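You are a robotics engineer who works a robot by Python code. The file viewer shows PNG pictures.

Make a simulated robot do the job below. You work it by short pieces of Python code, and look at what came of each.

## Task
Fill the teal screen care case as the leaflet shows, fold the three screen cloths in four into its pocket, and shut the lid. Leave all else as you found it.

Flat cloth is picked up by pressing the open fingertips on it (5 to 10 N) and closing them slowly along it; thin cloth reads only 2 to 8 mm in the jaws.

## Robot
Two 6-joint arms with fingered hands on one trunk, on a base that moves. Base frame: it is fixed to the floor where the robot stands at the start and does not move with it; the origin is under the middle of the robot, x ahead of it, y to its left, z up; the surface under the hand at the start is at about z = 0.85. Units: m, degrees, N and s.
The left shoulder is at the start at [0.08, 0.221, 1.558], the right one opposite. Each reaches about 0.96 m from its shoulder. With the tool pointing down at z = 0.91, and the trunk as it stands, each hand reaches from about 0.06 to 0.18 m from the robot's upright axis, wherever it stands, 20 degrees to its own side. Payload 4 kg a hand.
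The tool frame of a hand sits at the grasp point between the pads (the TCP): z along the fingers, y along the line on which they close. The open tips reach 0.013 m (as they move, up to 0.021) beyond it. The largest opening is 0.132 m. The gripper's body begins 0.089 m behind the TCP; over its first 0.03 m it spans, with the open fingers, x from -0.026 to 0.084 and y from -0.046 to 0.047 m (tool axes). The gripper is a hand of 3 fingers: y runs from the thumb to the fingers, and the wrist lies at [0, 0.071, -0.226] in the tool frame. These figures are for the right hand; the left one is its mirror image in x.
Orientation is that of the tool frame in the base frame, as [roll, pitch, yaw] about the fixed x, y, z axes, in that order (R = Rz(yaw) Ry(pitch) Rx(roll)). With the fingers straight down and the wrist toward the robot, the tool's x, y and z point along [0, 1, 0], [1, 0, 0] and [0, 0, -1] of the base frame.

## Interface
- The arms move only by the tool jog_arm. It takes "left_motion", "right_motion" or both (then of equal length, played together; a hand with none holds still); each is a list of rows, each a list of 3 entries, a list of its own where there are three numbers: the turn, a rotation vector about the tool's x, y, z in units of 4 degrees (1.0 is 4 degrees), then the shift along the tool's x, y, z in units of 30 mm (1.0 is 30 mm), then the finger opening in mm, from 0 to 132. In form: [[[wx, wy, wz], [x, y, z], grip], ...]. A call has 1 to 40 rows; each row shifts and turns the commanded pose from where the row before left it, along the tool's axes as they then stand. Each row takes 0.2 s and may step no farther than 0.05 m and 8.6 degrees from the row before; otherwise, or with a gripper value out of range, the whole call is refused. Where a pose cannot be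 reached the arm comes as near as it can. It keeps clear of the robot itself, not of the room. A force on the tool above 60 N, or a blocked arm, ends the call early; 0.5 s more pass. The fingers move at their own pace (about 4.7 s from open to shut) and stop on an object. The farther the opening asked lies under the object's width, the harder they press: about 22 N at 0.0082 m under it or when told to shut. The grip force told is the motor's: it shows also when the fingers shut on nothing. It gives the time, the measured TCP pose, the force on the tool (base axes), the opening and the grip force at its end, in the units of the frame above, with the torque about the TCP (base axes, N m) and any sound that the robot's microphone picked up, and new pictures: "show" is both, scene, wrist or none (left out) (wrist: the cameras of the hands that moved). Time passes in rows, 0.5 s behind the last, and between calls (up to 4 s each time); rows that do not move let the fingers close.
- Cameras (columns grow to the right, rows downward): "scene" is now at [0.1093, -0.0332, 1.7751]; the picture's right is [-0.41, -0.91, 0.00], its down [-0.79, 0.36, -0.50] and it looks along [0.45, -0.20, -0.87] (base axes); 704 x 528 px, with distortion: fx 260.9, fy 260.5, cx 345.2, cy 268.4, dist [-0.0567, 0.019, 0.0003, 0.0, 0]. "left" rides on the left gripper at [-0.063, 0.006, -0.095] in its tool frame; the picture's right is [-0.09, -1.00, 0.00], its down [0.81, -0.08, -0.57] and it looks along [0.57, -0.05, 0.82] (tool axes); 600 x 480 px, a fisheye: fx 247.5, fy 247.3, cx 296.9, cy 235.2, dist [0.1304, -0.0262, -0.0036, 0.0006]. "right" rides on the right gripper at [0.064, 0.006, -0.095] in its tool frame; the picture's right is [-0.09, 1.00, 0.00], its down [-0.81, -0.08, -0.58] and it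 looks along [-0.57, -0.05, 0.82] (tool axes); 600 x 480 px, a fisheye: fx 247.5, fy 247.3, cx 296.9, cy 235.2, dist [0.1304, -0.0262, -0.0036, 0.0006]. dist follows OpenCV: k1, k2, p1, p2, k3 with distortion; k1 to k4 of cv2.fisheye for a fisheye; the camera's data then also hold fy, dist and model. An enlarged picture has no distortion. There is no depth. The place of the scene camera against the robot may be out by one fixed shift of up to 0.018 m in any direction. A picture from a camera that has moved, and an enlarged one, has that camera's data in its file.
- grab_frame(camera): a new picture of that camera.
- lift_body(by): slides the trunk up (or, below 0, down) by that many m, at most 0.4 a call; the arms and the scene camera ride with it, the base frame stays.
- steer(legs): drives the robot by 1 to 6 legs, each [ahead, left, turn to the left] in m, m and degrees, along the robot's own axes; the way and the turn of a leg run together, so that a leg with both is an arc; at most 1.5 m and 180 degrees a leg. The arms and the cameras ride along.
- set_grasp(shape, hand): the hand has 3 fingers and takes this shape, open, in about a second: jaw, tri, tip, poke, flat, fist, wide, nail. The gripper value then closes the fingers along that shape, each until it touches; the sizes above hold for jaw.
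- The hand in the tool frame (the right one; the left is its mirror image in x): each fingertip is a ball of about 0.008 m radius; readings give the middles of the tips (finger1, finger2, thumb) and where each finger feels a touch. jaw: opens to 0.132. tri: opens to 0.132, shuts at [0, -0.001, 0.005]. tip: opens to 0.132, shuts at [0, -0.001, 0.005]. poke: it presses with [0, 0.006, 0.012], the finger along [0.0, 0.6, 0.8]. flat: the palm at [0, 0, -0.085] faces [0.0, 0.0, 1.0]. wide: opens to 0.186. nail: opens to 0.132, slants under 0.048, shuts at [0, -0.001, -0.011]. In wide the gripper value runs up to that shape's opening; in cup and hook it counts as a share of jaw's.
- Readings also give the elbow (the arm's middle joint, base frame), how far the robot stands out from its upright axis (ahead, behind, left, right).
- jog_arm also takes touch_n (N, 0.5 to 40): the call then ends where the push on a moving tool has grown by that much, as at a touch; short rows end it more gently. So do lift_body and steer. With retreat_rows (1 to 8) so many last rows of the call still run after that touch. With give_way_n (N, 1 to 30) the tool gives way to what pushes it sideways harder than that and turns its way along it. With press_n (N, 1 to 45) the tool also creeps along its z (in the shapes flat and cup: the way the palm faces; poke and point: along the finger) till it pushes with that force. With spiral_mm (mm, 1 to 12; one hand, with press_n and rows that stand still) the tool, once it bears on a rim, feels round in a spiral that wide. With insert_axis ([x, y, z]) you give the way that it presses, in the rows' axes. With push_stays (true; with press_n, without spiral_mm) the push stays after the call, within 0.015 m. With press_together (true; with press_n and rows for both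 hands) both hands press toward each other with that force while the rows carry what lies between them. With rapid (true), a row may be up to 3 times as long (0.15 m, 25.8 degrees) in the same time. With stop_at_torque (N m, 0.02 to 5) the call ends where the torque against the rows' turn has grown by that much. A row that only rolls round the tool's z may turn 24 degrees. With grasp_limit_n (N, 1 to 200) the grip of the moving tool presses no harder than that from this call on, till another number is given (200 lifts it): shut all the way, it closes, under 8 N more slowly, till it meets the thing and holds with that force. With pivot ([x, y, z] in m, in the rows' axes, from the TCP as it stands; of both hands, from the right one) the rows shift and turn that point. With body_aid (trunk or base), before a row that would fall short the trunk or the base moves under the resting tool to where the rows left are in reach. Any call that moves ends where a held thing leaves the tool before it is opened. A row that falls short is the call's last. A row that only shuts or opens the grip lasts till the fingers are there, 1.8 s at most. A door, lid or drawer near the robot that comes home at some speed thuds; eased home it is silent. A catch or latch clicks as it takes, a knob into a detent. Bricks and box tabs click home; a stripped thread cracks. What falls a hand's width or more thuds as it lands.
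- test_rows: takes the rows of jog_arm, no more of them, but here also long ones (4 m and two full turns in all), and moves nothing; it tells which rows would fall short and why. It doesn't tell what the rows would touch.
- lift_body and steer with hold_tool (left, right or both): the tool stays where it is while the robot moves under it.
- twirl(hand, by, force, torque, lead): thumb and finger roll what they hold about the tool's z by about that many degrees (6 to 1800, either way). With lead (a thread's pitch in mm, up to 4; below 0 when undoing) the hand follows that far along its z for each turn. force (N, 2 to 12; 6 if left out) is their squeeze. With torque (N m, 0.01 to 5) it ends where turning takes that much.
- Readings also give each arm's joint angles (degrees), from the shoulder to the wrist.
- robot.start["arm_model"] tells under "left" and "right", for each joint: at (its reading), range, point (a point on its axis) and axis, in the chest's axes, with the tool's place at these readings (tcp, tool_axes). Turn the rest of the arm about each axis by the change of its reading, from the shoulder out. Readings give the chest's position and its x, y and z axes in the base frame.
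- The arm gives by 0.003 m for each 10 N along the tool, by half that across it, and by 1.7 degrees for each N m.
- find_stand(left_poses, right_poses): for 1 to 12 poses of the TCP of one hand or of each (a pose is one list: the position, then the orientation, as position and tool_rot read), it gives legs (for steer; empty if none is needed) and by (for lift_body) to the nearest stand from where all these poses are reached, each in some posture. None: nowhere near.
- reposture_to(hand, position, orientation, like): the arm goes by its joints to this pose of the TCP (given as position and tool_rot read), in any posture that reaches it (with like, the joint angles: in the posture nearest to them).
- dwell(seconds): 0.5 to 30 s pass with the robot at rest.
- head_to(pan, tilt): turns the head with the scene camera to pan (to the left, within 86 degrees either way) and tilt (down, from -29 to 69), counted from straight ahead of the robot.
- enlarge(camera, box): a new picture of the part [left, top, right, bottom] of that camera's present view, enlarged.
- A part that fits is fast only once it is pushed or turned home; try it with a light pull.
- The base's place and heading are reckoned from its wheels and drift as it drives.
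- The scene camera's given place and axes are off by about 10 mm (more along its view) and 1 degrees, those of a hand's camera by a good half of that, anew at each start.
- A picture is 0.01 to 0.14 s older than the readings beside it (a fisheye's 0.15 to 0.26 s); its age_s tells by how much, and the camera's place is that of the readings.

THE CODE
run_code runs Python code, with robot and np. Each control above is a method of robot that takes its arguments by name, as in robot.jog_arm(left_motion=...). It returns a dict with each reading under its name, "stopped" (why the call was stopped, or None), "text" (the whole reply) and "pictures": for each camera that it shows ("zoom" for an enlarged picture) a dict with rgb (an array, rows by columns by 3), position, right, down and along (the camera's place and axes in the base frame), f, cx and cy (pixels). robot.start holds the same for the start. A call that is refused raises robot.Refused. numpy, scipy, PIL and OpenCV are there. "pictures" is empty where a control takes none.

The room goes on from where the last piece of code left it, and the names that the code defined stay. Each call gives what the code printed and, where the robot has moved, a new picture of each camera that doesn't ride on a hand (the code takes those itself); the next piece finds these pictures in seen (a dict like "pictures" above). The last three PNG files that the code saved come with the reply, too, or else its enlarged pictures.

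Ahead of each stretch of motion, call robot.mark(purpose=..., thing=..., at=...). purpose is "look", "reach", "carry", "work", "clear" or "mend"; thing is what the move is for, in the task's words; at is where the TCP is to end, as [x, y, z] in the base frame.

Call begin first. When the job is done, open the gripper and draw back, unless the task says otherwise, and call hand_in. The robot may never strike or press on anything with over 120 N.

Request:
begin()

```text
The code runs in /workdir/runs/start0.
time_s: 0.0
left_position: [0.5681, 0.3989, 0.9433]
left_tool_rot: [-179.9, 0.0, 90.0]
left_force: [0.0, 0.0, 0.0]
left_wrist_torque: [0.0, 0.0, 0.0]
left_grip_width: 0.132
left_finger_force: 0.1
left_shape: jaw
left_fingertips: [[-0.0127, 0.0744, 0.0044], [0.0122, 0.0739, 0.0045], [-0.0003, -0.0741, 0.0041]]
left_joint angles: [17.7, 37.8, 0.0, 39.2, -12.5, -115.1, -19.1]
left_elbow: [0.327, 0.3, 1.284]
right_position: [0.37, -0.2202, 0.945]
right_tool_rot: [151.4, 0.0, 90.0]
right_force: [0.0, 0.0, 0.0]
right_wrist_torque: [0.0, 0.0, 0.0]
right_grip_width: 0.132
right_finger_force: 0.0
right_shape: jaw
right_fingertips: [[0.0114, 0.0748, 0.0049], [-0.0116, 0.0743, 0.0049], [0.0002, -0.075, 0.004]]
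right_joint angles: [0.0, -21.5, 0.0, 115.0, 0.0, -104.8, 0.0]
right_elbow: [-0.022, -0.221, 1.195]
trunk travel left (down, up): [-0.81, 0.03]
robot x, y, heading: [-0.0015, 0.0006, 0.0]
stands out: [0.7, 0.29, 0.45, 0.29]
chest position: [0.0032, 0.0007, 1.5574]
chest axes: [[1.0, 0.0, -0.002], [0.0, 1.0, -0.0005], [0.002, 0.0005, 1.0]]
head pan, tilt: [-24.2, 60.1]
at 0 s; pictures: scene
```

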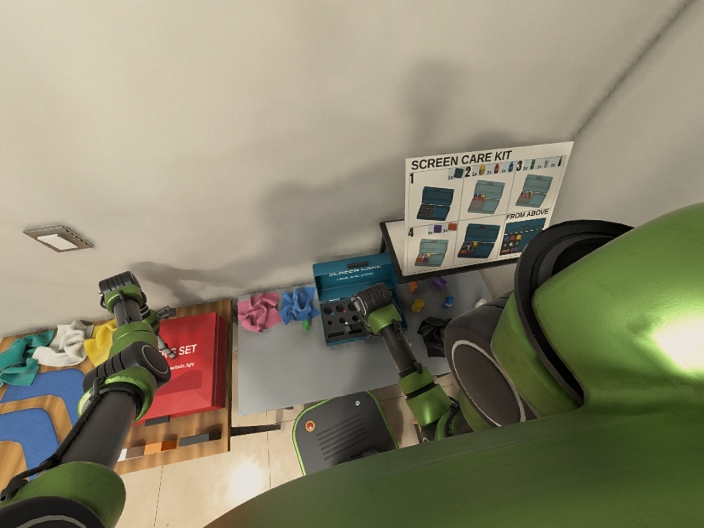

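```python
from PIL import Image
import cv2, json
def save(p,name):
    Image.fromarray(p['rgb']).save(name)
print({k:(v if k not in('pictures','arm_model','text') else None) for k,v in robot.start.items()})
print(robot.start['arm_model'])
r=robot.enlarge(camera='scene',box=[395,135,585,280]); print(r['text']); save(r['pictures']['zoom'],'a.png')
r=robot.enlarge(camera='scene',box=[225,240,425,390]); save(r['pictures']['zoom'],'b.png')
r=robot.enlarge(camera='scene',box=[370,250,510,370]); save(r['pictures']['zoom'],'c.png')
print({k:v for k,v in r['pictures']['zoom'].items() if k!='rgb'}, r['pictures']['zoom']['rgb'].shape)
```

```text
{'stopped': None, 'text': None, 'time_s': 0.0, 'left_position': [0.5681, 0.3989, 0.9433], 'left_tool_rot': [-179.9, 0.0, 90.0], 'left_force': [0.0, 0.0, 0.0], 'left_wrist_torque': [0.0, 0.0, 0.0], 'left_grip_width': 0.132, 'left_finger_force': 0.1, 'left_shape': 'jaw', 'left_fingertips': [[-0.0127, 0.0744, 0.0044], [0.0122, 0.0739, 0.0045], [-0.0003, -0.0741, 0.0041]], 'left_joint angles': [17.7, 37.8, 0.0, 39.2, -12.5, -115.1, -19.1], 'left_elbow': [0.327, 0.3, 1.284], 'right_position': [0.37, -0.2202, 0.945], 'right_tool_rot': [151.4, 0.0, 90.0], 'right_force': [0.0, 0.0, 0.0], 'right_wrist_torque': [0.0, 0.0, 0.0], 'right_grip_width': 0.132, 'right_finger_force': 0.0, 'right_shape': 'jaw', 'right_fingertips': [[0.0114, 0.0748, 0.0049], [-0.0116, 0.0743, 0.0049], [0.0002, -0.075, 0.004]], 'right_joint angles': [0.0, -21.5, 0.0, 115.0, 0.0, -104.8, 0.0], 'right_elbow': [-0.022, -0.221, 1.195], 'trunk travel left (down, up)': [-0.81, 0.03], 'robot x, y, heading': [-0.0015, 0.0006, 0.0], 'stands out': [0.7, 0.29, 0.45, 0.29], 'chest position': [0.0032, 0.0007, 1.5574], 'chest axes': [[1.0, 0.0, -0.002], [0.0, 1.0, -0.0005], [0.002, 0.0005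, 1.0]], 'head pan, tilt': [-24.2, 60.1], 'pictures': None, 'arm_model': None}
{'left': {'at': [17.69, 37.76, 0.0, 39.24, -12.47, -115.06, -19.12], 'range': [[-107.0, 107.0], [-66.0, 124.0], [0.0, 0.0], [2.0, 147.0], [-164.0, 164.0], [-115.0, 115.0], [-172.0, 172.0]], 'point': [[0.0766, 0.22, 0.104], [0.0768, 0.2201, 0.0004], [0.1426, 0.2411, -0.0884], [0.3248, 0.2991, -0.2723], [0.4183, 0.329, -0.3336], [0.6343, 0.3979, -0.3855], [0.5895, 0.3979, -0.4392]], 'axis': [[-0.002, -0.0005, 1.0], [0.3039, -0.9527, 0.0002], [0.0, 0.0, 0.0], [0.3039, -0.9527, 0.0002], [-0.9288, -0.2963, 0.2228], [0.251, -0.9449, -0.2103], [0.6406, -0.0007, 0.7679]], 'slides': [False, False, False, False, False, False, False], 'tcp': [0.5643, 0.398, -0.6113], 'tool_axes': [[0.0006, 1.0, 0.0004], [1.0, -0.0006, 0.0029], [0.0029, 0.0004, -1.0]]}, 'right': {'at': [-0.03, -21.49, 0.0, 114.96, 0.01, -104.75, 0.02], 'range': [[-107.0, 107.0], [-66.0, 124.0], [0.0, 0.0], [2.0, 147.0], [-164.0, 164.0], [-115.0, 115.0], [-172.0, 172.0]], 'point': [[0.0766, -0.2216, 0.1038], [0.0768, -0.2216, 0.0002], [0.0358, -0.2215, -0.1046], [-0.0245, -0.2215, -0.3628], [0.0871, -0.2214, -0.3939], [0.3192, -0.2213, -0.3793], [0.3057, -0.2212, -0.448]], 'axis': [[0.002, 0.0005, -1.0], [0.0005, -1.0, -0.0005], [0.0, 0.0, 0.0], [0.0005, -1.0, -0.0005], [0.998, 0.0005, 0.0626], [0.0005, -1.0, -0.0007], [-0.1936, 0.0006, -0.9811]], 'slides': [False, False, False, False, False, False, False], 'tcp': [0.3661, -0.2211, -0.611], 'tool_axes': [[-0.0001, 1.0, 0.0006], [0.876, -0.0002, 0.4823], [0.4823, 0.0006, -0.876]]}}
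3.47 times; it has an f, cx and cy of its own
{'position': array([ 0.1093, -0.0332,  1.7751]), 'right': array([-0.4105, -0.9119,  0.0013]), 'down': array([-0.7915,  0.3556, -0.4971]), 'along': array([ 0.4528, -0.205 , -0.8677]), 'f': 1110.8, 'cx': -61.1, 'cy': 80.0, 'age_s': 0.049} (525, 704, 3)
at 0 s; pictures: a.png, b.png, c.png
```

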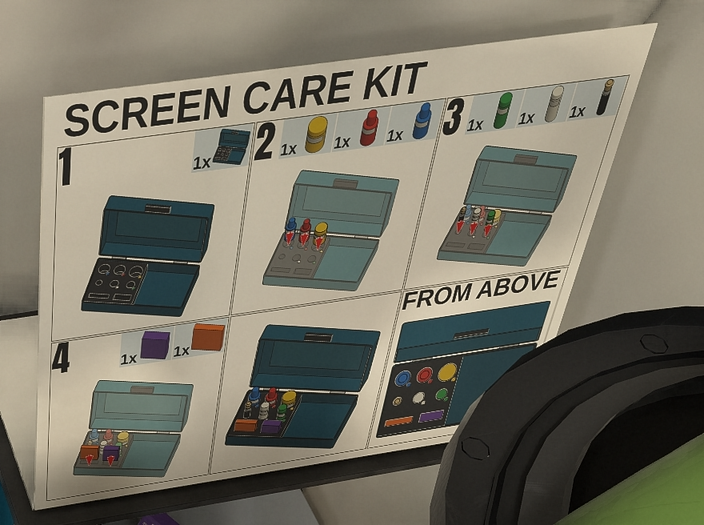

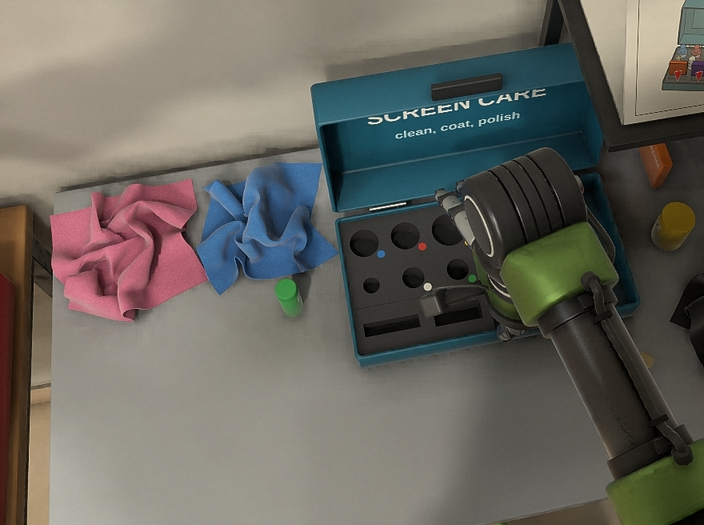

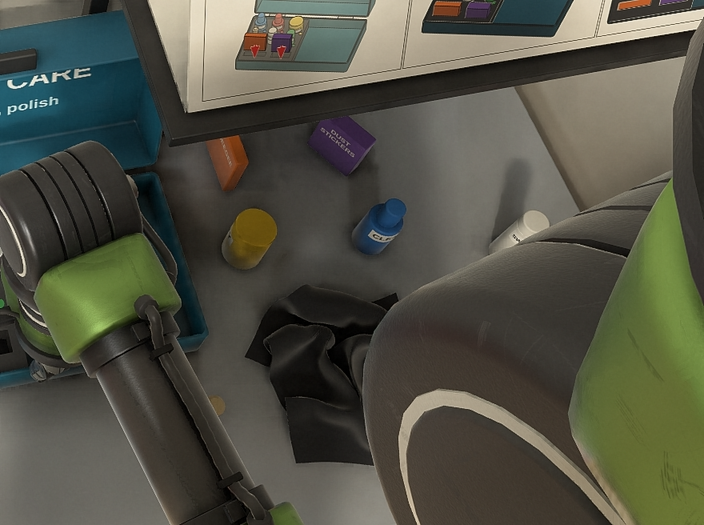

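```python
r=robot.grab_frame(camera='right'); save(r['pictures']['right'],'a.png'); R0=r['pictures']['right']; print({k:v for k,v in R0.items() if k!='rgb'})
r=robot.grab_frame(camera='left'); save(r['pictures']['left'],'b.png'); L0=r['pictures']['left']
r=robot.enlarge(camera='scene',box=[0,260,260,500]); save(r['pictures']['zoom'],'c.png')
S0=robot.start['pictures']['scene']; print({k:v for k,v in S0.items() if k!='rgb'})
```

```text
{'position': array([ 0.33  , -0.157 ,  1.0304]), 'right': array([ 0.8735, -0.0928,  0.4779]), 'down': array([-0.3433, -0.8134,  0.4695]), 'along': array([ 0.3452, -0.5742, -0.7424]), 'f': 247.5, 'cx': 296.9, 'cy': 235.2, 'fy': 247.3, 'dist': array([ 0.1304, -0.0262, -0.0036,  0.0006]), 'model': 'fisheye', 'age_s': 0.26}
{'position': array([ 0.1093, -0.0332,  1.7751]), 'right': array([-0.4105, -0.9119,  0.0013]), 'down': array([-0.7915,  0.3556, -0.4971]), 'along': array([ 0.4528, -0.205 , -0.8677]), 'f': 260.9, 'cx': 345.2, 'cy': 268.4, 'fy': 260.5, 'dist': array([-0.0567,  0.019 ,  0.0003,  0.    ,  0.    ]), 'model': 'radial', 'age_s': 0.049}
at 0 s; pictures: a.png, b.png, c.png
```

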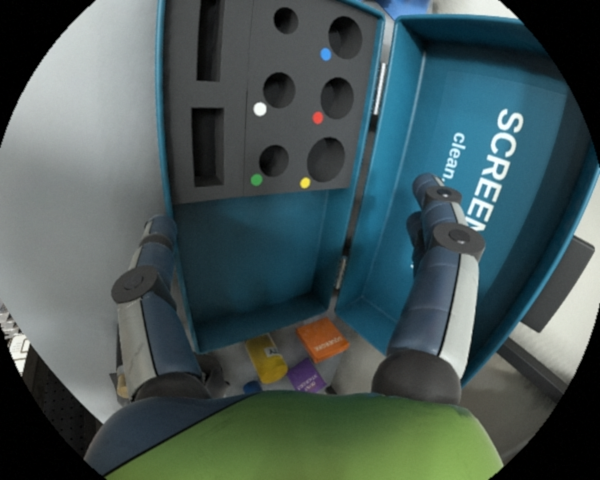

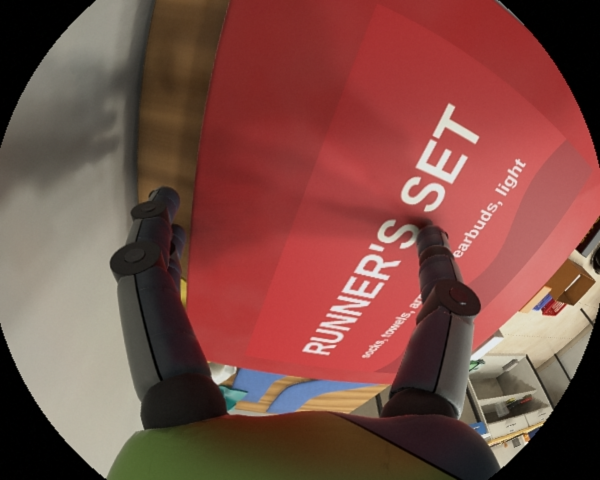

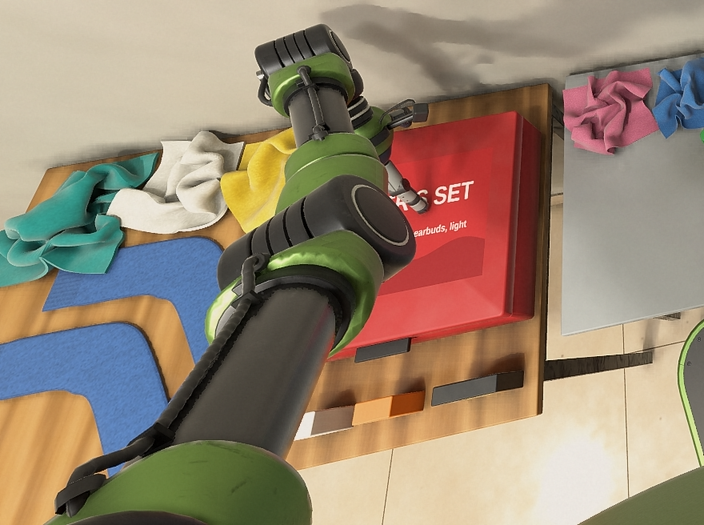

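```python
r=robot.enlarge(camera='scene',box=[455,155,570,215]); save(r['pictures']['zoom'],'a.png')
r=robot.enlarge(camera='scene',box=[450,205,560,270]); save(r['pictures']['zoom'],'b.png')
r=robot.enlarge(camera='scene',box=[400,210,490,278]); save(r['pictures']['zoom'],'c.png')
```

```text
at 0 s; pictures: a.png, b.png, c.png
```

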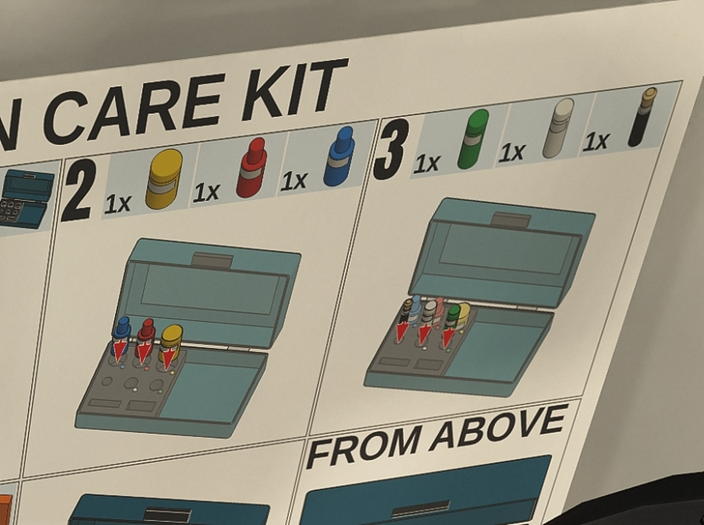

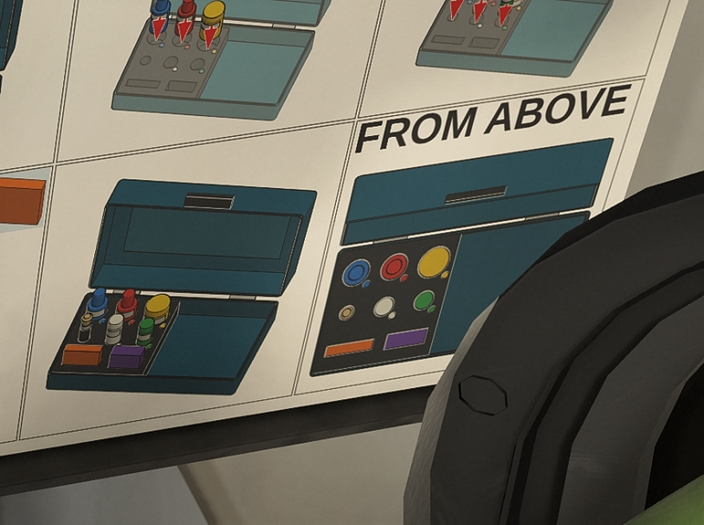

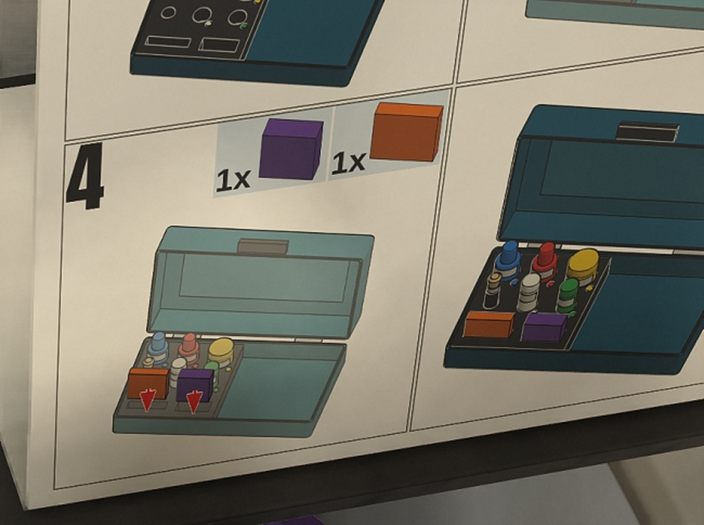

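```python
from scipy.spatial.transform import Rotation as Rot
np.set_printoptions(precision=4,suppress=True,linewidth=150)
def ray(p,u,v):
    f=p['f']; fy=p.get('fy',f); K=np.array([[f,0,p['cx']],[0,fy,p['cy']],[0,0,1.]])
    pt=np.array([[[u,v]]],float)
    m=p.get('model')
    if m=='fisheye':
        xd=(u-p['cx'])/f; yd=(v-p['cy'])/fy; td=np.hypot(xd,yd); k=p['dist']; t=td
        for _ in range(30):
            t=t-(t*(1+k[0]*t**2+k[1]*t**4+k[2]*t**6+k[3]*t**8)-td)/(1+3*k[0]*t**2+5*k[1]*t**4+7*k[2]*t**6+9*k[3]*t**8)
        s=np.sin(t)/max(td,1e-9); c=np.array([xd*s,yd*s,np.cos(t)])
    elif m is not None and 'dist' in p:
        x=cv2.undistortPointsIter(pt,K,np.array(p['dist'],float),None,None,(3,100,1e-9))[0,0]; c=np.array([x[0],x[1],1])
    else:
        c=np.array([(u-p['cx'])/f,(v-p['cy'])/fy,1])
    d=c[0]*p['right']+c[1]*p['down']+c[2]*p['along']
    return np.array(p['position'],float),d/np.linalg.norm(d)
def onz(p,u,v,z):
    o,d=ray(p,u,v); return o+d*(z-o[2])/d[2]
def proj(p,X):
    X=np.atleast_2d(np.array(X,float))-p['position']
    c=np.stack([X@p['right'],X@p['down'],X@p['along']],1)
    f=p['f']; fy=p.get('fy',f); m=p.get('model')
    if m=='fisheye':
        r=np.hypot(c[:,0],c[:,1]); t=np.arctan2(r,c[:,2]); k=p['dist']
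        td=t*(1+k[0]*t**2+k[1]*t**4+k[2]*t**6+k[3]*t**8); x=c[:,0]*td/np.maximum(r,1e-9); y=c[:,1]*td/np.maximum(r,1e-9)
    else:
        x=c[:,0]/c[:,2]; y=c[:,1]/c[:,2]
        if m is not None and 'dist' in p:
            k1,k2,p1,p2,k3=p['dist']; r2=x*x+y*y; s=1+k1*r2+k2*r2**2+k3*r2**3
            x,y=x*s+2*p1*x*y+p2*(r2+2*x*x), y*s+p1*(r2+2*y*y)+2*p2*x*y
    return np.stack([x*f+p['cx'],y*fy+p['cy']],1)
def tri(*obs):
    A=np.zeros((3,3)); b=np.zeros(3); rs=[]
    for p,u,v in obs:
        o,d=ray(p,u,v); M=np.eye(3)-np.outer(d,d); A+=M; b+=M@o; rs.append((o,M))
    X=np.linalg.solve(A,b)
    return X,[round(float(np.linalg.norm(M@(X-o))),4) for o,M in rs]
def zoom(cam,box,name=None):
    p=robot.enlarge(camera=cam,box=[int(b) for b in box])['pictures']['zoom']
    if name: save(p,name)
    return p
Z1=zoom('scene',[225,240,425,390])
for n,a,b in [('blue',(381,254),(326,54)),('red',(422,246),(318,118)),('white',(428,286),(260,108)),('green',(472,278),(257,180))]:
    print(n,tri((Z1,*a),(R0,*b)))
ZR1=zoom('right',[140,0,400,230],'a.png')
ZR2=zoom('right',[190,280,390,420],'b.png')
ZS2=zoom('scene',[305,250,425,355],'c.png')
```

```text
blue (array([ 0.4287, -0.1357,  0.8801]), [0.0101, 0.0101])
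red (array([ 0.3979, -0.17  ,  0.9244]), [0.007, 0.007])
white (array([ 0.3575, -0.1576,  0.943 ]), [0.0095, 0.0095])
green (array([ 0.3471, -0.1888,  0.9515]), [0.0064, 0.0064])
at 0 s; pictures: a.png, b.png, c.png
```

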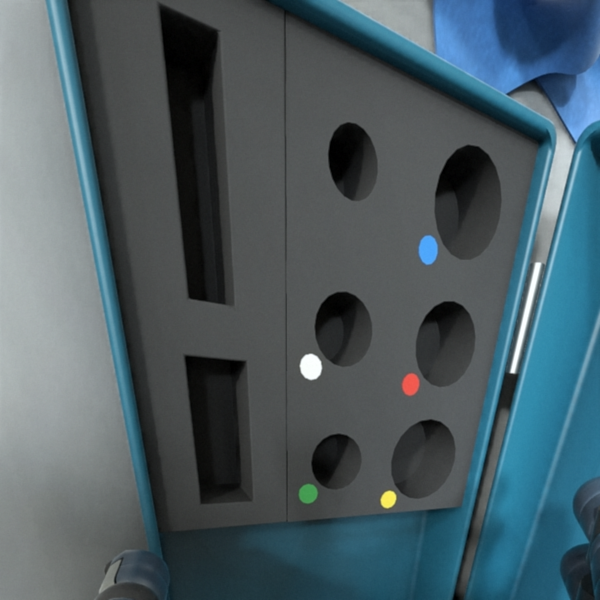

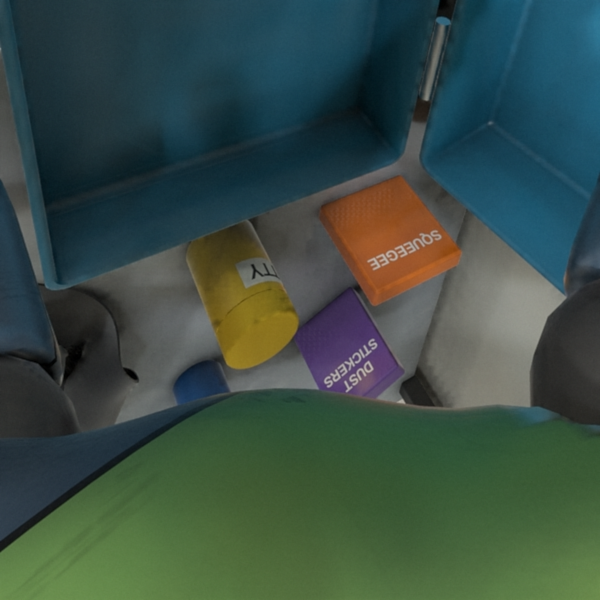

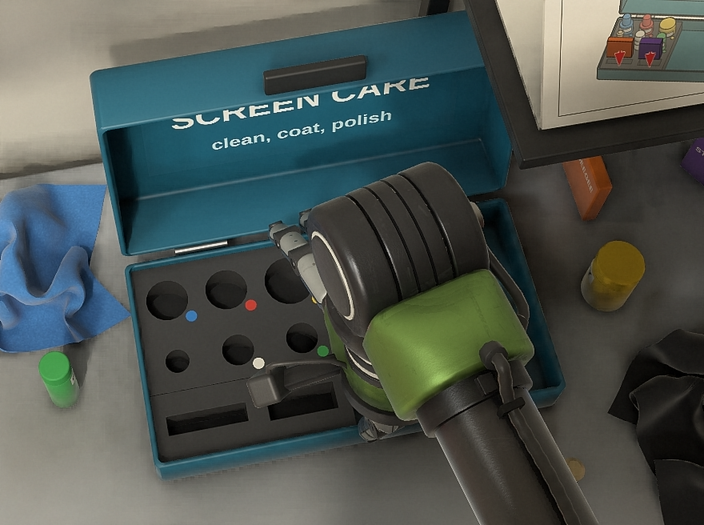

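```python
A=[(191.5,315.5),(251,305),(259,363),(323,351),(167,300),(226,289),(177,361),(238,349),(302,338),(167,418),(247,404),(169,436),(249,421)]
B=[(428,250),(411,384),(311,366),(308,494),(468,202),(446,344),(353,161),(343,329),(336,461),(220,30),(234,305),(159,4),(189,298)]
for z in np.arange(0.84,0.92,0.01):
    a=np.array([onz(ZS2,*q,z) for q in A]); b=np.array([onz(ZR1,*q,z) for q in B])
    a0=a-a.mean(0); b0=b-b.mean(0)
    print(round(z,3),np.linalg.norm(a0)/np.linalg.norm(b0),(a-b).mean(0),np.abs(a0-b0).max())
z=0.88
print(np.array([onz(ZR1,*q,z) for q in B]))
print(np.array([onz(ZS2,*q,z) for q in A]))
```

```text
0.84 0.8637062443248991 [-0.0193  0.0117  0.    ] 0.011859851588316261
0.85 0.901835016740524 [-0.0179  0.0129  0.    ] 0.008454511041608936
0.86 0.9444389971861525 [-0.0164  0.0142 -0.    ] 0.005049170494901445
0.87 0.9923551946449511 [-0.015   0.0155  0.    ] 0.0016438299481939533
0.88 1.0466432268722068 [-0.0136  0.0167  0.    ] 0.0032657094699404254
0.89 1.1086645970235736 [-0.0121  0.018   0.    ] 0.006245997559506208
0.9 1.1801984472595055 [-0.0107  0.0192  0.    ] 0.009373339063591515
0.91 1.2636149968701766 [-0.0093  0.0205 -0.    ] 0.012500680567676808
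0.92 1.3621432402508973 [-0.0079  0.0218  0.    ] 0.01562802207176206
[[ 0.435  -0.1442  0.88  ]
 [ 0.426  -0.1854  0.88  ]
 [ 0.3852 -0.1733  0.88  ]
 [ 0.3752 -0.2178  0.88  ]
 [ 0.452  -0.1321  0.88  ]
 [ 0.4431 -0.1736  0.88  ]
 [ 0.4087 -0.1227  0.88  ]
 [ 0.3991 -0.1639  0.88  ]
 [ 0.3892 -0.2077  0.88  ]
 [ 0.3762 -0.1012  0.88  ]
 [ 0.364  -0.154   0.88  ]
 [ 0.3635 -0.0987  0.88  ]
 [ 0.3517 -0.1513  0.88  ]]
[[ 0.4234 -0.1271  0.88  ]
 [ 0.413  -0.1699  0.88  ]
 [ 0.3709 -0.1573  0.88  ]
 [ 0.3601 -0.2028  0.88  ]
 [ 0.4417 -0.1154  0.88  ]
 [ 0.4318 -0.1582  0.88  ]
 [ 0.3963 -0.1044  0.88  ]
 [ 0.3865 -0.1478  0.88  ]
 [ 0.3751 -0.1932  0.88  ]
 [ 0.3613 -0.0823  0.88  ]
 [ 0.3474 -0.1374  0.88  ]
 [ 0.3491 -0.0788  0.88  ]
 [ 0.3359 -0.1337  0.88  ]]
at 0 s; pictures: none, as the robot has not moved
```

```python
def ortho(p,z,xr,yr,res=0.001,shift=(0,0,0),grid=0.05):
    xs=np.arange(xr[1],xr[0],-res); ys=np.arange(yr[1],yr[0],-res)
    XX,YY=np.meshgrid(xs,ys,indexing='ij')
    P=np.stack([XX.ravel(),YY.ravel(),np.full(XX.size,z)],1)-np.array(shift)
    uv=proj(p,P).astype(np.float32).reshape(len(xs),len(ys),2)
    im=cv2.remap(p['rgb'],uv[...,0],uv[...,1],cv2.INTER_CUBIC)
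    im=np.ascontiguousarray(im)
    if grid:
        ov=im.copy()
        for x in np.arange(np.ceil(xr[0]/grid)*grid,xr[1],grid):
            i=int(round((xr[1]-x)/res)); cv2.line(ov,(0,i),(im.shape[1],i),(255,255,0),1); cv2.putText(im,'%.2f'%x,(2,i-2),0,0.35,(255,0,0),1); cv2.putText(ov,'%.2f'%x,(2,i-2),0,0.35,(255,0,0),1)
        for y in np.arange(np.ceil(yr[0]/grid)*grid,yr[1],grid):
            j=int(round((yr[1]-y)/res)); cv2.line(ov,(j,0),(j,im.shape[0]),(255,255,0),1); cv2.putText(im,'%.2f'%y,(j+2,10),0,0.35,(255,0,0),1); cv2.putText(ov,'%.2f'%y,(j+2,10),0,0.35,(255,0,0),1)
        im=cv2.addWeighted(ov,0.25,im,0.75,0)
    return im
def sv(im,name): Image.fromarray(im).save(name)
ZW=zoom('scene',[220,190,540,430])
sv(ortho(ZW,0.84,(0.1,0.75),(-0.85,0.3),shift=(0.015,-0.0155,0)),'a.png')
sv(ortho(R0,0.871,(0.25,0.55),(-0.45,-0.03),res=0.0005),'b.png')
```

```text
at 0 s; pictures: a.png, b.png
```

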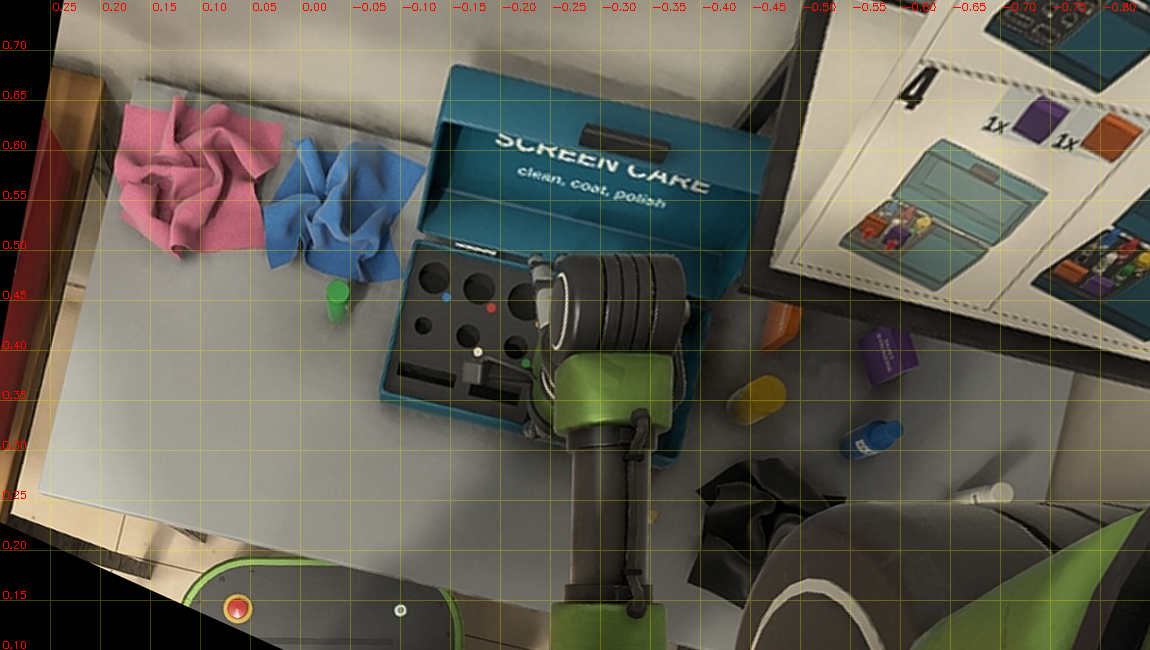

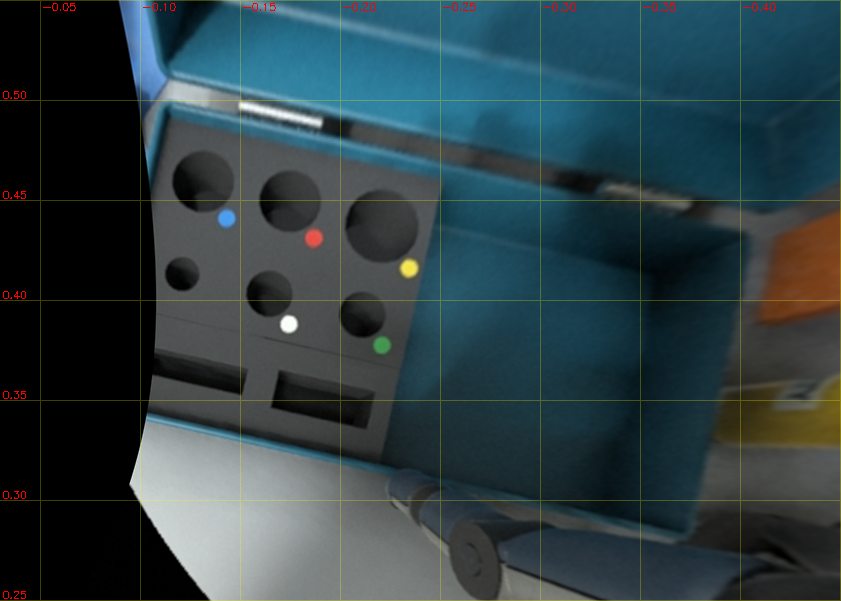

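```python
from scipy.optimize import least_squares
AM=robot.start['arm_model']
def fk_chest(side,q):
    m=AM[side]; R=np.eye(3); t=np.zeros(3); pts=[]
    for i in range(7):
        p=np.array(m['point'][i]); pts.append(R@p+t)
        a=np.array(m['axis'][i])
        if np.linalg.norm(a)<0.5: continue
        Ri=Rot.from_rotvec(a/np.linalg.norm(a)*np.radians(q[i]-m['at'][i])).as_matrix()
        t=R@(p-Ri@p)+t; R=R@Ri
    T0=np.array(m['tool_axes']).T
    return R@np.array(m['tcp'])+t, R@T0, np.array(pts)
def RPY(r): return Rot.from_euler('xyz',r,degrees=True).as_matrix()
def toRPY(R): return Rot.from_matrix(R).as_euler('xyz',degrees=True)
def Rz(a): return Rot.from_euler('z',a,degrees=True).as_matrix()
IDX=[0,1,3,4,5,6]
def ik(side,p,R,q0,chest):
    cp,cR=chest
    pc=cR.T@(np.array(p)-cp); Rc=cR.T@R
    rg=np.array(AM[side]['range'])[IDX]
    def f(x):
        q=np.zeros(7); q[IDX]=x; a,b,_=fk_chest(side,q)
        return np.r_[(a-pc)*1.0,0.3*Rot.from_matrix(Rc.T@b).as_rotvec()]
    x0=np.clip(np.array(q0,float)[IDX],rg[:,0]+1e-3,rg[:,1]-1e-3)
    s=least_squares(f,x0,bounds=(rg[:,0],rg[:,1]),x_scale=50,max_nfev=60,xtol=1e-6,ftol=1e-8)
    q=np.zeros(7); q[IDX]=s.x
    return q,np.linalg.norm(s.fun)
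def down(yaw,tilt=0):
    # yaw: heading of tool y in the base frame; tilt about tool x (positive: fingers lean toward +y tool)
    return RPY([180-tilt,0,yaw+90])
print(down(0),down(0,28.6))
for side in('left','right'):
    print(side,fk_chest(side,AM[side]['at'])[2])
ZC1=zoom('scene',[230,280,325,345],'a.png')
ZC2=zoom('scene',[405,300,465,365],'b.png')
```

```text
[[ 0.  1.  0.]
 [ 1. -0. -0.]
 [ 0.  0. -1.]] [[ 0.      0.878   0.4787]
 [ 1.     -0.     -0.    ]
 [ 0.      0.4787 -0.878 ]]
left [[ 0.0766  0.22    0.104 ]
 [ 0.0768  0.2201  0.0004]
 [ 0.1426  0.2411 -0.0884]
 [ 0.3248  0.2991 -0.2723]
 [ 0.4183  0.329  -0.3336]
 [ 0.6343  0.3979 -0.3855]
 [ 0.5895  0.3979 -0.4392]]
right [[ 0.0766 -0.2216  0.1038]
 [ 0.0768 -0.2216  0.0002]
 [ 0.0358 -0.2215 -0.1046]
 [-0.0245 -0.2215 -0.3628]
 [ 0.0871 -0.2214 -0.3939]
 [ 0.3192 -0.2213 -0.3793]
 [ 0.3057 -0.2212 -0.448 ]]
at 0 s; pictures: a.png, b.png
```

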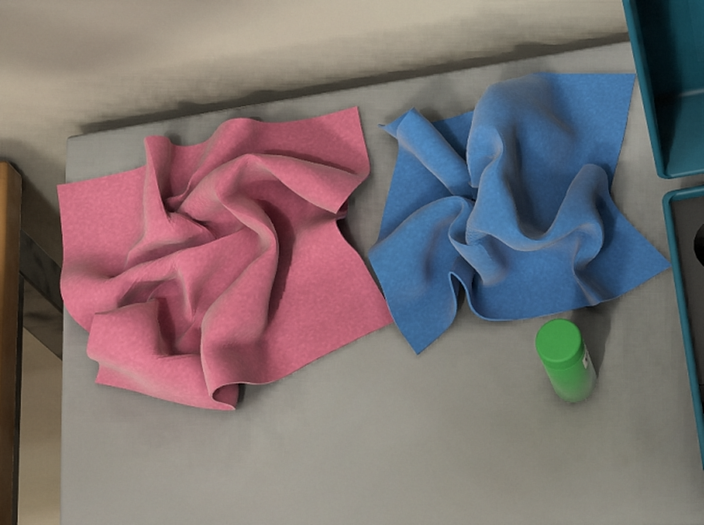

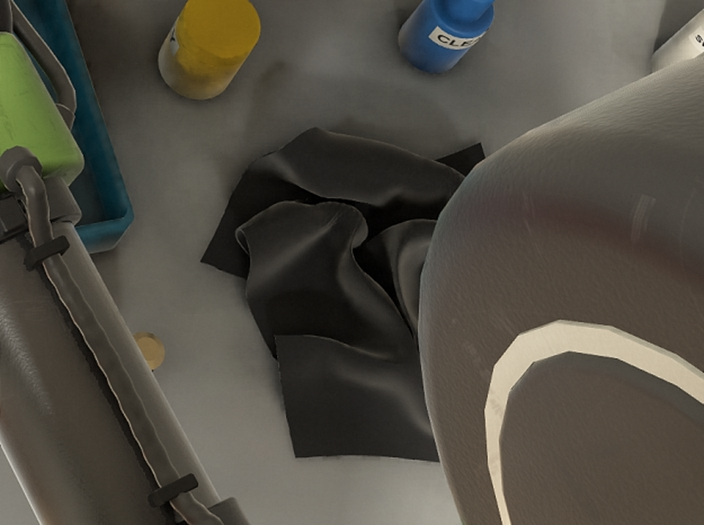

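```python
import time
def allik(side,p,R,chest,seeds=None):
    sols=[]
    sg=1 if side=='left' else -1
    if seeds is None:
        seeds=[[0,0,0,90,j5,j6,j7] for j5,j6 in((0,-80),(0,20),(100,60),(-100,60),(100,-60),(-100,-60)) for j7 in(-120,0,120)]
    for s in seeds:
        q,e=ik(side,p,R,s,chest)
        if e<1e-3 and not any(np.abs(q-x).max()<3 for x in sols): sols.append(q)
    return sols
def margin(side,q):
    rg=np.array(AM[side]['range'])[IDX]; x=q[IDX]; return np.minimum(x-rg[:,0],rg[:,1]-x).min()
t=time.time()
for H in(1.55,1.42,1.30):
  for x in(0.3,0.45):
    for yaw in(0,45,90,135,180,-135,-90,-45):
        s=allik('right',[x,-0.22,0.88],down(yaw),(np.array([0,0,H]),np.eye(3)),seeds=[[0,0,0,90,0,-80,j7] for j7 in(-120,0,120)])
        print(H,x,yaw,[np.round(q[IDX]).astype(int).tolist() for q in s])
print(time.time()-t)
```

```text
1.55 0.3 0 []
1.55 0.3 45 []
1.55 0.3 90 [[-18, -21, 104, -38, -96, -71]]
1.55 0.3 135 [[-17, -29, 109, -39, -64, -106]]
1.55 0.3 180 []
1.55 0.3 -135 [[16, -29, 109, 39, -63, 106]]
1.55 0.3 -90 [[17, -21, 104, 38, -95, 72]]
1.55 0.3 -45 []
1.55 0.45 0 []
1.55 0.45 45 [[-7, 8, 75, -26, -114, -42]]
1.55 0.45 90 [[-11, 1, 84, -39, -93, -78], [-11, 1, 84, 141, 93, 102]]
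1.55 0.45 135 [[-9, -7, 92, -35, -64, -116]]
1.55 0.45 180 []
1.55 0.45 -135 [[9, -7, 92, 35, -63, 116]]
1.55 0.45 -90 [[11, 1, 84, -141, 93, -102], [11, 1, 84, 39, -93, 78]]
1.55 0.45 -45 [[7, 8, 75, 26, -114, 43]]
1.42 0.3 0 []
1.42 0.3 45 []
1.42 0.3 90 [[-18, -22, 126, -41, -112, -86]]
1.42 0.3 135 [[-17, -31, 132, -35, -81, -119]]
1.42 0.3 180 []
1.42 0.3 -135 [[16, -32, 132, 35, -80, 119]]
1.42 0.3 -90 [[17, -22, 126, 41, -112, 86]]
1.42 0.3 -45 []
1.42 0.45 0 []
1.42 0.45 45 []
1.42 0.45 90 [[-11, 0, 106, -42, -109, -93]]
1.42 0.45 135 [[-9, -8, 114, -32, -82, -128]]
1.42 0.45 180 []
1.42 0.45 -135 [[9, -8, 114, 31, -82, 129]]
1.42 0.45 -90 [[11, 0, 106, 42, -109, 93]]
1.42 0.45 -45 []
1.3 0.3 0 []
1.3 0.3 45 []
1.3 0.3 90 []
1.3 0.3 135 []
1.3 0.3 180 []
1.3 0.3 -135 []
1.3 0.3 -90 []
1.3 0.3 -45 []
1.3 0.45 0 []
1.3 0.45 45 []
1.3 0.45 90 []
1.3 0.45 135 [[-9, -1, 129, -32, -100, -140]]
1.3 0.45 180 []
1.3 0.45 -135 [[9, -1, 129, 32, -100, 140]]
1.3 0.45 -90 []
1.3 0.45 -45 []
1.9270503520965576
at 0 s; pictures: none, as the robot has not moved
```

```python
ZSH=zoom('scene',[360,200,460,290],'a.png')
sh=np.array([0.015,-0.0155,0])
for n,uv in [('backleft',(380,222)),('frontleft',(398,283)),('frontright',(518,262))]:
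    for z in (1.05,1.1,1.15,1.2,1.25): 
        P=onz(S0,*uv,z)+sh
        a=np.radians(-13); print(n,z,P,'u=',P[0]*np.cos(a)+P[1]*np.sin(a),'v=',-P[0]*np.sin(a)+P[1]*np.cos(a))
for P in[(0.67,0.165),(0.60,-0.13),(0.257,0.26),(0.14,-0.25),(0.25,-0.75)]:
    print(P,'u=',P[0]*np.cos(a)+P[1]*np.sin(a),'v=',-P[0]*np.sin(a)+P[1]*np.cos(a))
ZR3=zoom('right',[440,200,600,420],'b.png')
```

```text
backleft 1.05 [ 0.6265 -0.4123  1.05  ] u= 0.7031515251862348 v= -0.26083407837565653
backleft 1.1 [ 0.5918 -0.3872  1.1   ] u= 0.6637719768627701 v= -0.24419198264571876
backleft 1.15 [ 0.5572 -0.3622  1.15  ] u= 0.6243924285393057 v= -0.22754988691578099
backleft 1.2 [ 0.5226 -0.3371  1.2   ] u= 0.585012880215841 v= -0.21090779118584316
backleft 1.25 [ 0.4879 -0.312   1.25  ] u= 0.5456333318923764 v= -0.19426569545590536
frontleft 1.05 [ 0.3875 -0.3484  1.05  ] u= 0.4559813867327694 v= -0.252253786018111
frontleft 1.1 [ 0.3694 -0.3277  1.1   ] u= 0.433645703976362 v= -0.23620335298004635
frontleft 1.15 [ 0.3512 -0.307   1.15  ] u= 0.41131002121995486 v= -0.2201529199419818
frontleft 1.2 [ 0.3331 -0.2864  1.2   ] u= 0.3889743384635475 v= -0.2041024869039172
frontleft 1.25 [ 0.3149 -0.2657  1.25  ] u= 0.3666386557071402 v= -0.18805205386585266
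frontright 1.05 [ 0.2896 -0.7545  1.05  ] u= 0.45194350866064975 v= -0.6700505573650356
frontright 1.1 [ 0.2782 -0.7059  1.1   ] u= 0.42988626184908585 v= -0.6251905276267279
frontright 1.15 [ 0.2668 -0.6572  1.15  ] u= 0.4078290150375221 v= -0.5803304978884204
frontright 1.2 [ 0.2554 -0.6085  1.2   ] u= 0.3857717682259582 v= -0.5354704681501127
frontright 1.25 [ 0.244  -0.5599  1.25  ] u= 0.3637145214143944 v= -0.49061043841180507
(0.67, 0.165) u= 0.6157110194393699 v= 0.31148826709995336
(0.6, -0.13) u= 0.6138656759358436 v= 0.008302524184238408
(0.257, 0.26) u= 0.19192583252040057 v= 0.3111486378105345
(0.14, -0.25) u= 0.1926495726558992 v= -0.2120993685881677
(0.25, -0.75) u= 0.4123058069542076 v= -0.6745397850029602
at 0 s; pictures: a.png, b.png
```

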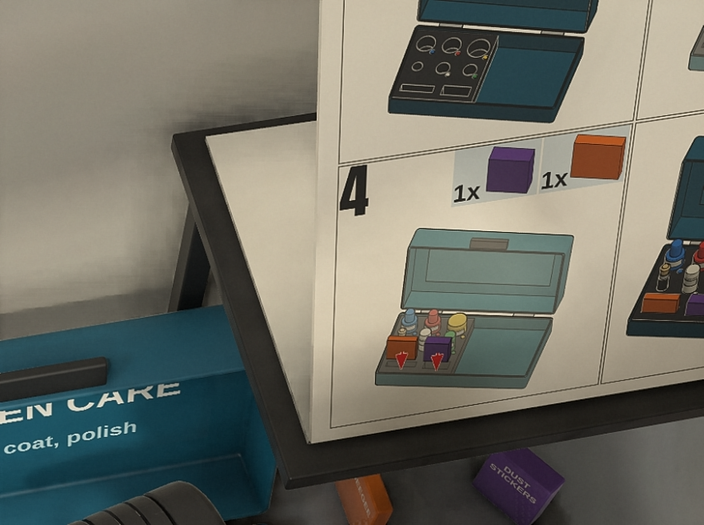

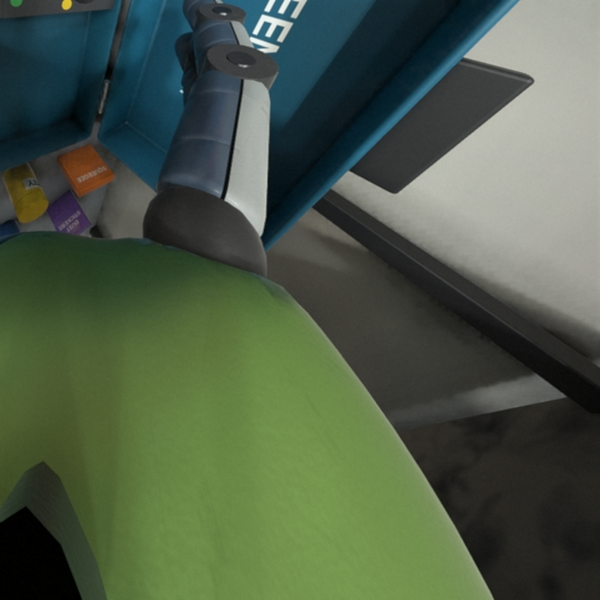

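```python
from scipy.spatial.transform import Slerp
from scipy.interpolate import PchipInterpolator
ST=dict(robot.start); LOG=[]
def upd(r):
    for k,v in r.items():
        if k not in('pictures',): ST[k]=v
    return r
def pose(side): return np.array(ST[side+'_position'],float),RPY(ST[side+'_tool_rot'])
def chest(): return np.array(ST['chest position'],float),np.array(ST['chest axes'],float).T
GRIP={'left':132,'right':132}
def path(side,wps,v=0.035,w=7.5,n=None,start=None,ease=True):
    """wps: list of (p,R,grip mm or None). returns list of absolute (p,R,g) per row"""
    p0,R0_=start if start is not None else pose(side)
    P=[p0]; Rs=[R0_]; G=[GRIP[side]]
    for p,R,g in wps:
        P.append(P[-1] if p is None else np.array(p,float)); Rs.append(Rs[-1] if R is None else R); G.append(G[-1] if g is None else g)
    d=[max(np.linalg.norm(P[i+1]-P[i])/v,np.degrees(Rot.from_matrix(Rs[i].T@Rs[i+1]).magnitude())/w,0.3) for i in range(len(P)-1)]
    s=np.r_[0,np.cumsum(d)]
    fp=PchipInterpolator(s,np.array(P)) if len(P)>2 else (lambda t:P[0]+(P[1]-P[0])*t/s[-1])
    fr=Slerp(s,Rot.from_matrix(np.array(Rs)))
    def gen(N):
        if ease and N>=5:
            wt=np.ones(N); wt[0]=0.5; wt[-1]=0.35; wt[-2]=0.75
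        else: wt=np.ones(N)
        ts=np.minimum(np.cumsum(wt)/wt.sum()*s[-1],s[-1])
        return [(np.array(fp(t)),fr(t).as_matrix(),float(np.interp(t,s,G))) for t in ts]
    N=n or int(np.ceil(s[-1]+(1.4 if ease and s[-1]>3.5 else 0)))
    while True:
        out=gen(N); pp,RR=p0,R0_; ok=True
        for p,R,g in out:
            if np.linalg.norm(p-pp)>0.049 or np.degrees(Rot.from_matrix(RR.T@R).magnitude())>8.5: ok=False
            pp,RR=p,R
        if ok or n: return out
        N+=1
def rows_of(side,ab,start=None):
    p,R=start if start is not None else pose(side); rows=[]
    for p1,R1,g in ab:
        rows.append([(np.degrees(Rot.from_matrix(R.T@R1).as_rotvec())/4).tolist(),(R.T@(p1-p)/0.03).tolist(),float(g)]); p,R=p1,R1
    return rows
def brief(r,sides=('left','right')):
    print('t',r.get('time_s'),'stopped:',r.get('stopped'),'chest z',r['chest position'][2])
    for s in sides:
        if s+'_position' in r: print(' ',s,r[s+'_position'],r[s+'_tool_rot'],'F',r[s+'_force'],'w',r[s+'_grip_width'],'gf',r[s+'_finger_force'],'q',r[s+'_joint angles'])
    for l in r['text'].split('\n'):
        if not l.startswith(('left_','right_','time_s','trunk travel','robot x','stands out','chest ','head pan')) or 'touch' in l: print('  |',l)
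def plan(left=None,right=None,**k):
    ab={}
    for s,w_ in(('left',left),('right',right)):
        if w_ is not None: ab[s]=path(s,w_,**k)
    if len(ab)==2:
        N=max(len(a) for a in ab.values()); k2=dict(k); k2['n']=N
        ab={'left':path('left',left,**k2),'right':path('right',right,**k2)}
    return ab
def test(ab):
    r=robot.test_rows(**{s+'_motion':rows_of(s,a) for s,a in ab.items()}); print(len(next(iter(ab.values()))),'rows:',r['text']); return r
def run(ab,quiet=False,**k):
    r=robot.jog_arm(**{s+'_motion':rows_of(s,a) for s,a in ab.items()},**k); upd(r)
    for s,a in ab.items(): GRIP[s]=a[-1][2]
    if not quiet:
        brief(r,list(ab))
        for s,a in ab.items(): print('  err',s,(pose(s)[0]-a[-1][0])*1000,np.degrees(Rot.from_matrix(pose(s)[1]@a[-1][1].T).as_rotvec()))
    return r
def tool(yaw,lean=0,tilt=0):
    """tool down, tool y heading yaw; lean: turn about tool y (positive: fingers lean toward tool +x); tilt toward tool +y"""
    return down(yaw)@Rot.from_euler('y',lean,degrees=True).as_matrix()@Rot.from_euler('x',-tilt,degrees=True).as_matrix()
print(tool(90,-20))
pl,Rl=pose('left')
ab=plan(left=[([0.50,0.42,1.04],tool(35,0,10),None)],
        right=[([0.33,-0.215,1.0],tool(5,0,27),110),([0.28,-0.22,1.03],tool(50,0,12),90),([0.26,-0.25,1.03],tool(90,-10),70)])
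test(ab)
```

```text
[[-0.9397  0.      0.342 ]
 [ 0.      1.      0.    ]
 [-0.342   0.     -0.9397]]
16 rows: left hand would fall short: row 1, 2, 3, 4, 5, 6, 7, 8, 9, 10, 11, 12, 13, 14, 15 (row 1: joint 5 at its end (1 is at the shoulder); short by 0.003 m and 1.0 degrees; no clear posture reaches the last pose from here; it does with the base 0.318 m ahead and 0.318 to the left; it does with the tool turned by [17.0, -25.0, 0.0] degrees about the base axes; with body_aid the robot looks for a place from which the rows are in reach)
right hand would fall short: row 4, 5, 6, 7, 8, 9 (row 4: joint 5 at its end (1 is at the shoulder); short by 0.012 m and 6.0 degrees; another posture of the arm reaches the last pose; with body_aid the robot looks for a place from which the rows are in reach)
left fingertips at the last pose, as now bent (base frame): [[0.566, 0.452, 1.049], [0.552, 0.472, 1.049], [0.439, 0.378, 1.024]]
right fingertips at the last pose, as now bent (base frame): [[0.248, -0.177, 1.023], [0.272, -0.177, 1.027], [0.26, -0.326, 1.026]]
at 0 s; pictures: scene
```

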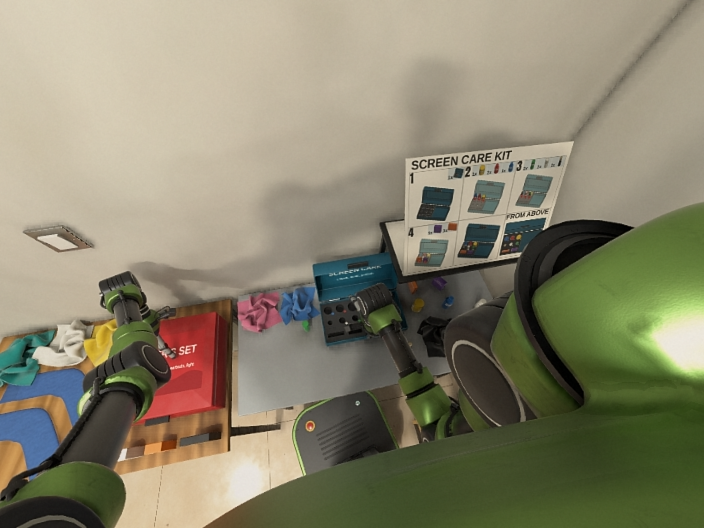

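```python
def qnow(side): return np.array(ST[side+'_joint angles'],float)
def fk(side,q,ch=None):
    cp,cR=ch or chest(); p,R,pts=fk_chest(side,q); return cp+cR@p,cR@R,pts@cR.T+cp
def qs(side,ab,q0=None,ch=None):
    q=qnow(side) if q0 is None else q0; out=[]; es=[]
    for p,R,g in ab:
        q,e=ik(side,p,R,q,ch or chest()); out.append(q); es.append(e)
    return np.array(out),np.array(es)
def jway(side,p1,R1,g1=None,m=4,seed=None,start=None,q0=None):
    """waypoints along the joint-space line from now to the pose"""
    q0=qnow(side) if q0 is None else q0; p0,R0_=start or pose(side)
    q1,e=ik(side,p1,R1,q0 if seed is None else seed,chest())
    if e>1e-3: print('IK ERR',side,e,np.round(q1))
    a,b,_=fk(side,q0); dp=p0-a; out=[]
    for i in range(1,m+1):
        t=i/m; a,b,_=fk(side,q0+(q1-q0)*t); out.append((a+dp*(1-t),b,None if g1 is None else GRIP[side]+(g1-GRIP[side])*t))
    out[-1]=(np.array(p1,float),R1,g1)
    return out
def show(side,ab,every=1):
    Q,E=qs(side,ab)
    for i in list(range(0,len(ab)-1,every))+[len(ab)-1]:
        print(side[0],i+1,ab[i][0].round(3),np.round(Q[i][IDX]),'e%.4f'%E[i] if E[i]>1e-3 else '','wrist',fk(side,Q[i])[2][5].round(3))
for s,p,R in[('left',[0.45,0.40,1.02],tool(120)),('left',[0.42,0.40,1.0],tool(135)),('right',[0.28,-0.25,1.02],tool(100,-15)),('right',[0.28,-0.25,1.02],tool(120,-15))]:
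    print(s,[np.round(q[IDX]) for q in allik(s,p,R,chest())])
ab=plan(left=jway('left',[0.45,0.40,1.02],tool(120),40),right=jway('right',[0.28,-0.25,1.02],tool(110,-15),60))
show('left',ab['left'],2); show('right',ab['right'],2); r=test(ab)
```

```text
left [array([  36.,    5.,  101.,   42., -106.,   96.]), array([  36.,    5.,  101., -138.,  106.,  -84.])]
left [array([ 38.,  -1., 105.,  40., -96., 104.]), array([  38.,   -1.,  105., -140.,   96.,  -76.])]
right [array([-13., -40., 135., -41., -85., -81.]), array([-13., -40., 135., 139.,  85.,  99.])]
right [array([  -1.,  -43.,  136.,  -32.,  -64., -106.]), array([ -2., -43., 136., 148.,  64.,  74.])]
l 1 [0.568 0.403 0.943] [  18.   38.   39.  -11. -114.  -16.]  wrist [0.635 0.404 1.17 ]
l 3 [0.568 0.419 0.943] [  21.   34.   47.   -5. -114.   -4.]  wrist [0.616 0.421 1.174]
l 5 [0.568 0.431 0.943] [  22.   30.   53.    1. -112.    9.]  wrist [0.597 0.43  1.177]
l 7 [0.561 0.441 0.946] [  24.   28.   59.    7. -111.   22.]  wrist [0.578 0.444 1.182]
l 9 [0.545 0.448 0.954] [  26.   23.   67.   13. -111.   34.]  wrist [0.551 0.452 1.19 ]
l 11 [0.528 0.447 0.963] [  28.   20.   74.   19. -110.   48.]  wrist [0.526 0.459 1.199]
l 13 [0.507 0.442 0.975] [  30.   16.   81.   25. -109.   61.]  wrist [0.496 0.463 1.21 ]
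l 15 [0.486 0.433 0.989] [  33.   12.   88.   32. -108.   74.]  wrist [0.467 0.468 1.222]
l 17 [0.463 0.414 1.008] [  35.    8.   96.   39. -107.   88.]  wrist [0.435 0.466 1.237]
l 19 [0.45 0.4  1.02] [  36.    5.  101.   42. -106.   96.]  wrist [0.415 0.461 1.246]
r 1 [ 0.37  -0.219  0.947] [  -1.  -22.  115.   -1. -104.   -3.]  wrist [ 0.321 -0.218  1.178]
r 3 [ 0.366 -0.215  0.956] [  -2.  -24.  118.   -6. -101.  -13.]  wrist [ 0.305 -0.214  1.184]
r 5 [ 0.361 -0.212  0.964] [ -2. -27. 120. -10. -97. -25.]  wrist [ 0.29  -0.212  1.189]
r 7 [ 0.351 -0.211  0.972] [ -3. -29. 123. -15. -94. -35.]  wrist [ 0.276 -0.209  1.196]
r 9 [ 0.34  -0.211  0.98 ] [ -4. -31. 125. -19. -89. -46.]  wrist [ 0.26  -0.208  1.202]
r 11 [ 0.327 -0.214  0.987] [ -6. -34. 127. -24. -87. -56.]  wrist [ 0.248 -0.204  1.21 ]
r 13 [ 0.313 -0.22   0.995] [ -6. -36. 130. -27. -83. -67.]  wrist [ 0.233 -0.205  1.217]
r 15 [ 0.3   -0.229  1.004] [ -8. -38. 132. -32. -80. -76.]  wrist [ 0.221 -0.202  1.225]
r 17 [ 0.287 -0.242  1.014] [ -8. -40. 134. -36. -77. -86.]  wrist [ 0.209 -0.202  1.234]
r 19 [ 0.28 -0.25  1.02] [ -8. -42. 136. -38. -74. -92.]  wrist [ 0.201 -0.204  1.238]
19 rows: every row is in reach
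left fingertips at the last pose, as now bent (base frame): [[0.422, 0.47, 1.016], [0.401, 0.458, 1.016], [0.486, 0.335, 1.017]]
right fingertips at the last pose, as now bent (base frame): [[0.244, -0.185, 1.012], [0.266, -0.177, 1.019], [0.305, -0.321, 1.016]]
at 0 s; pictures: scene
```

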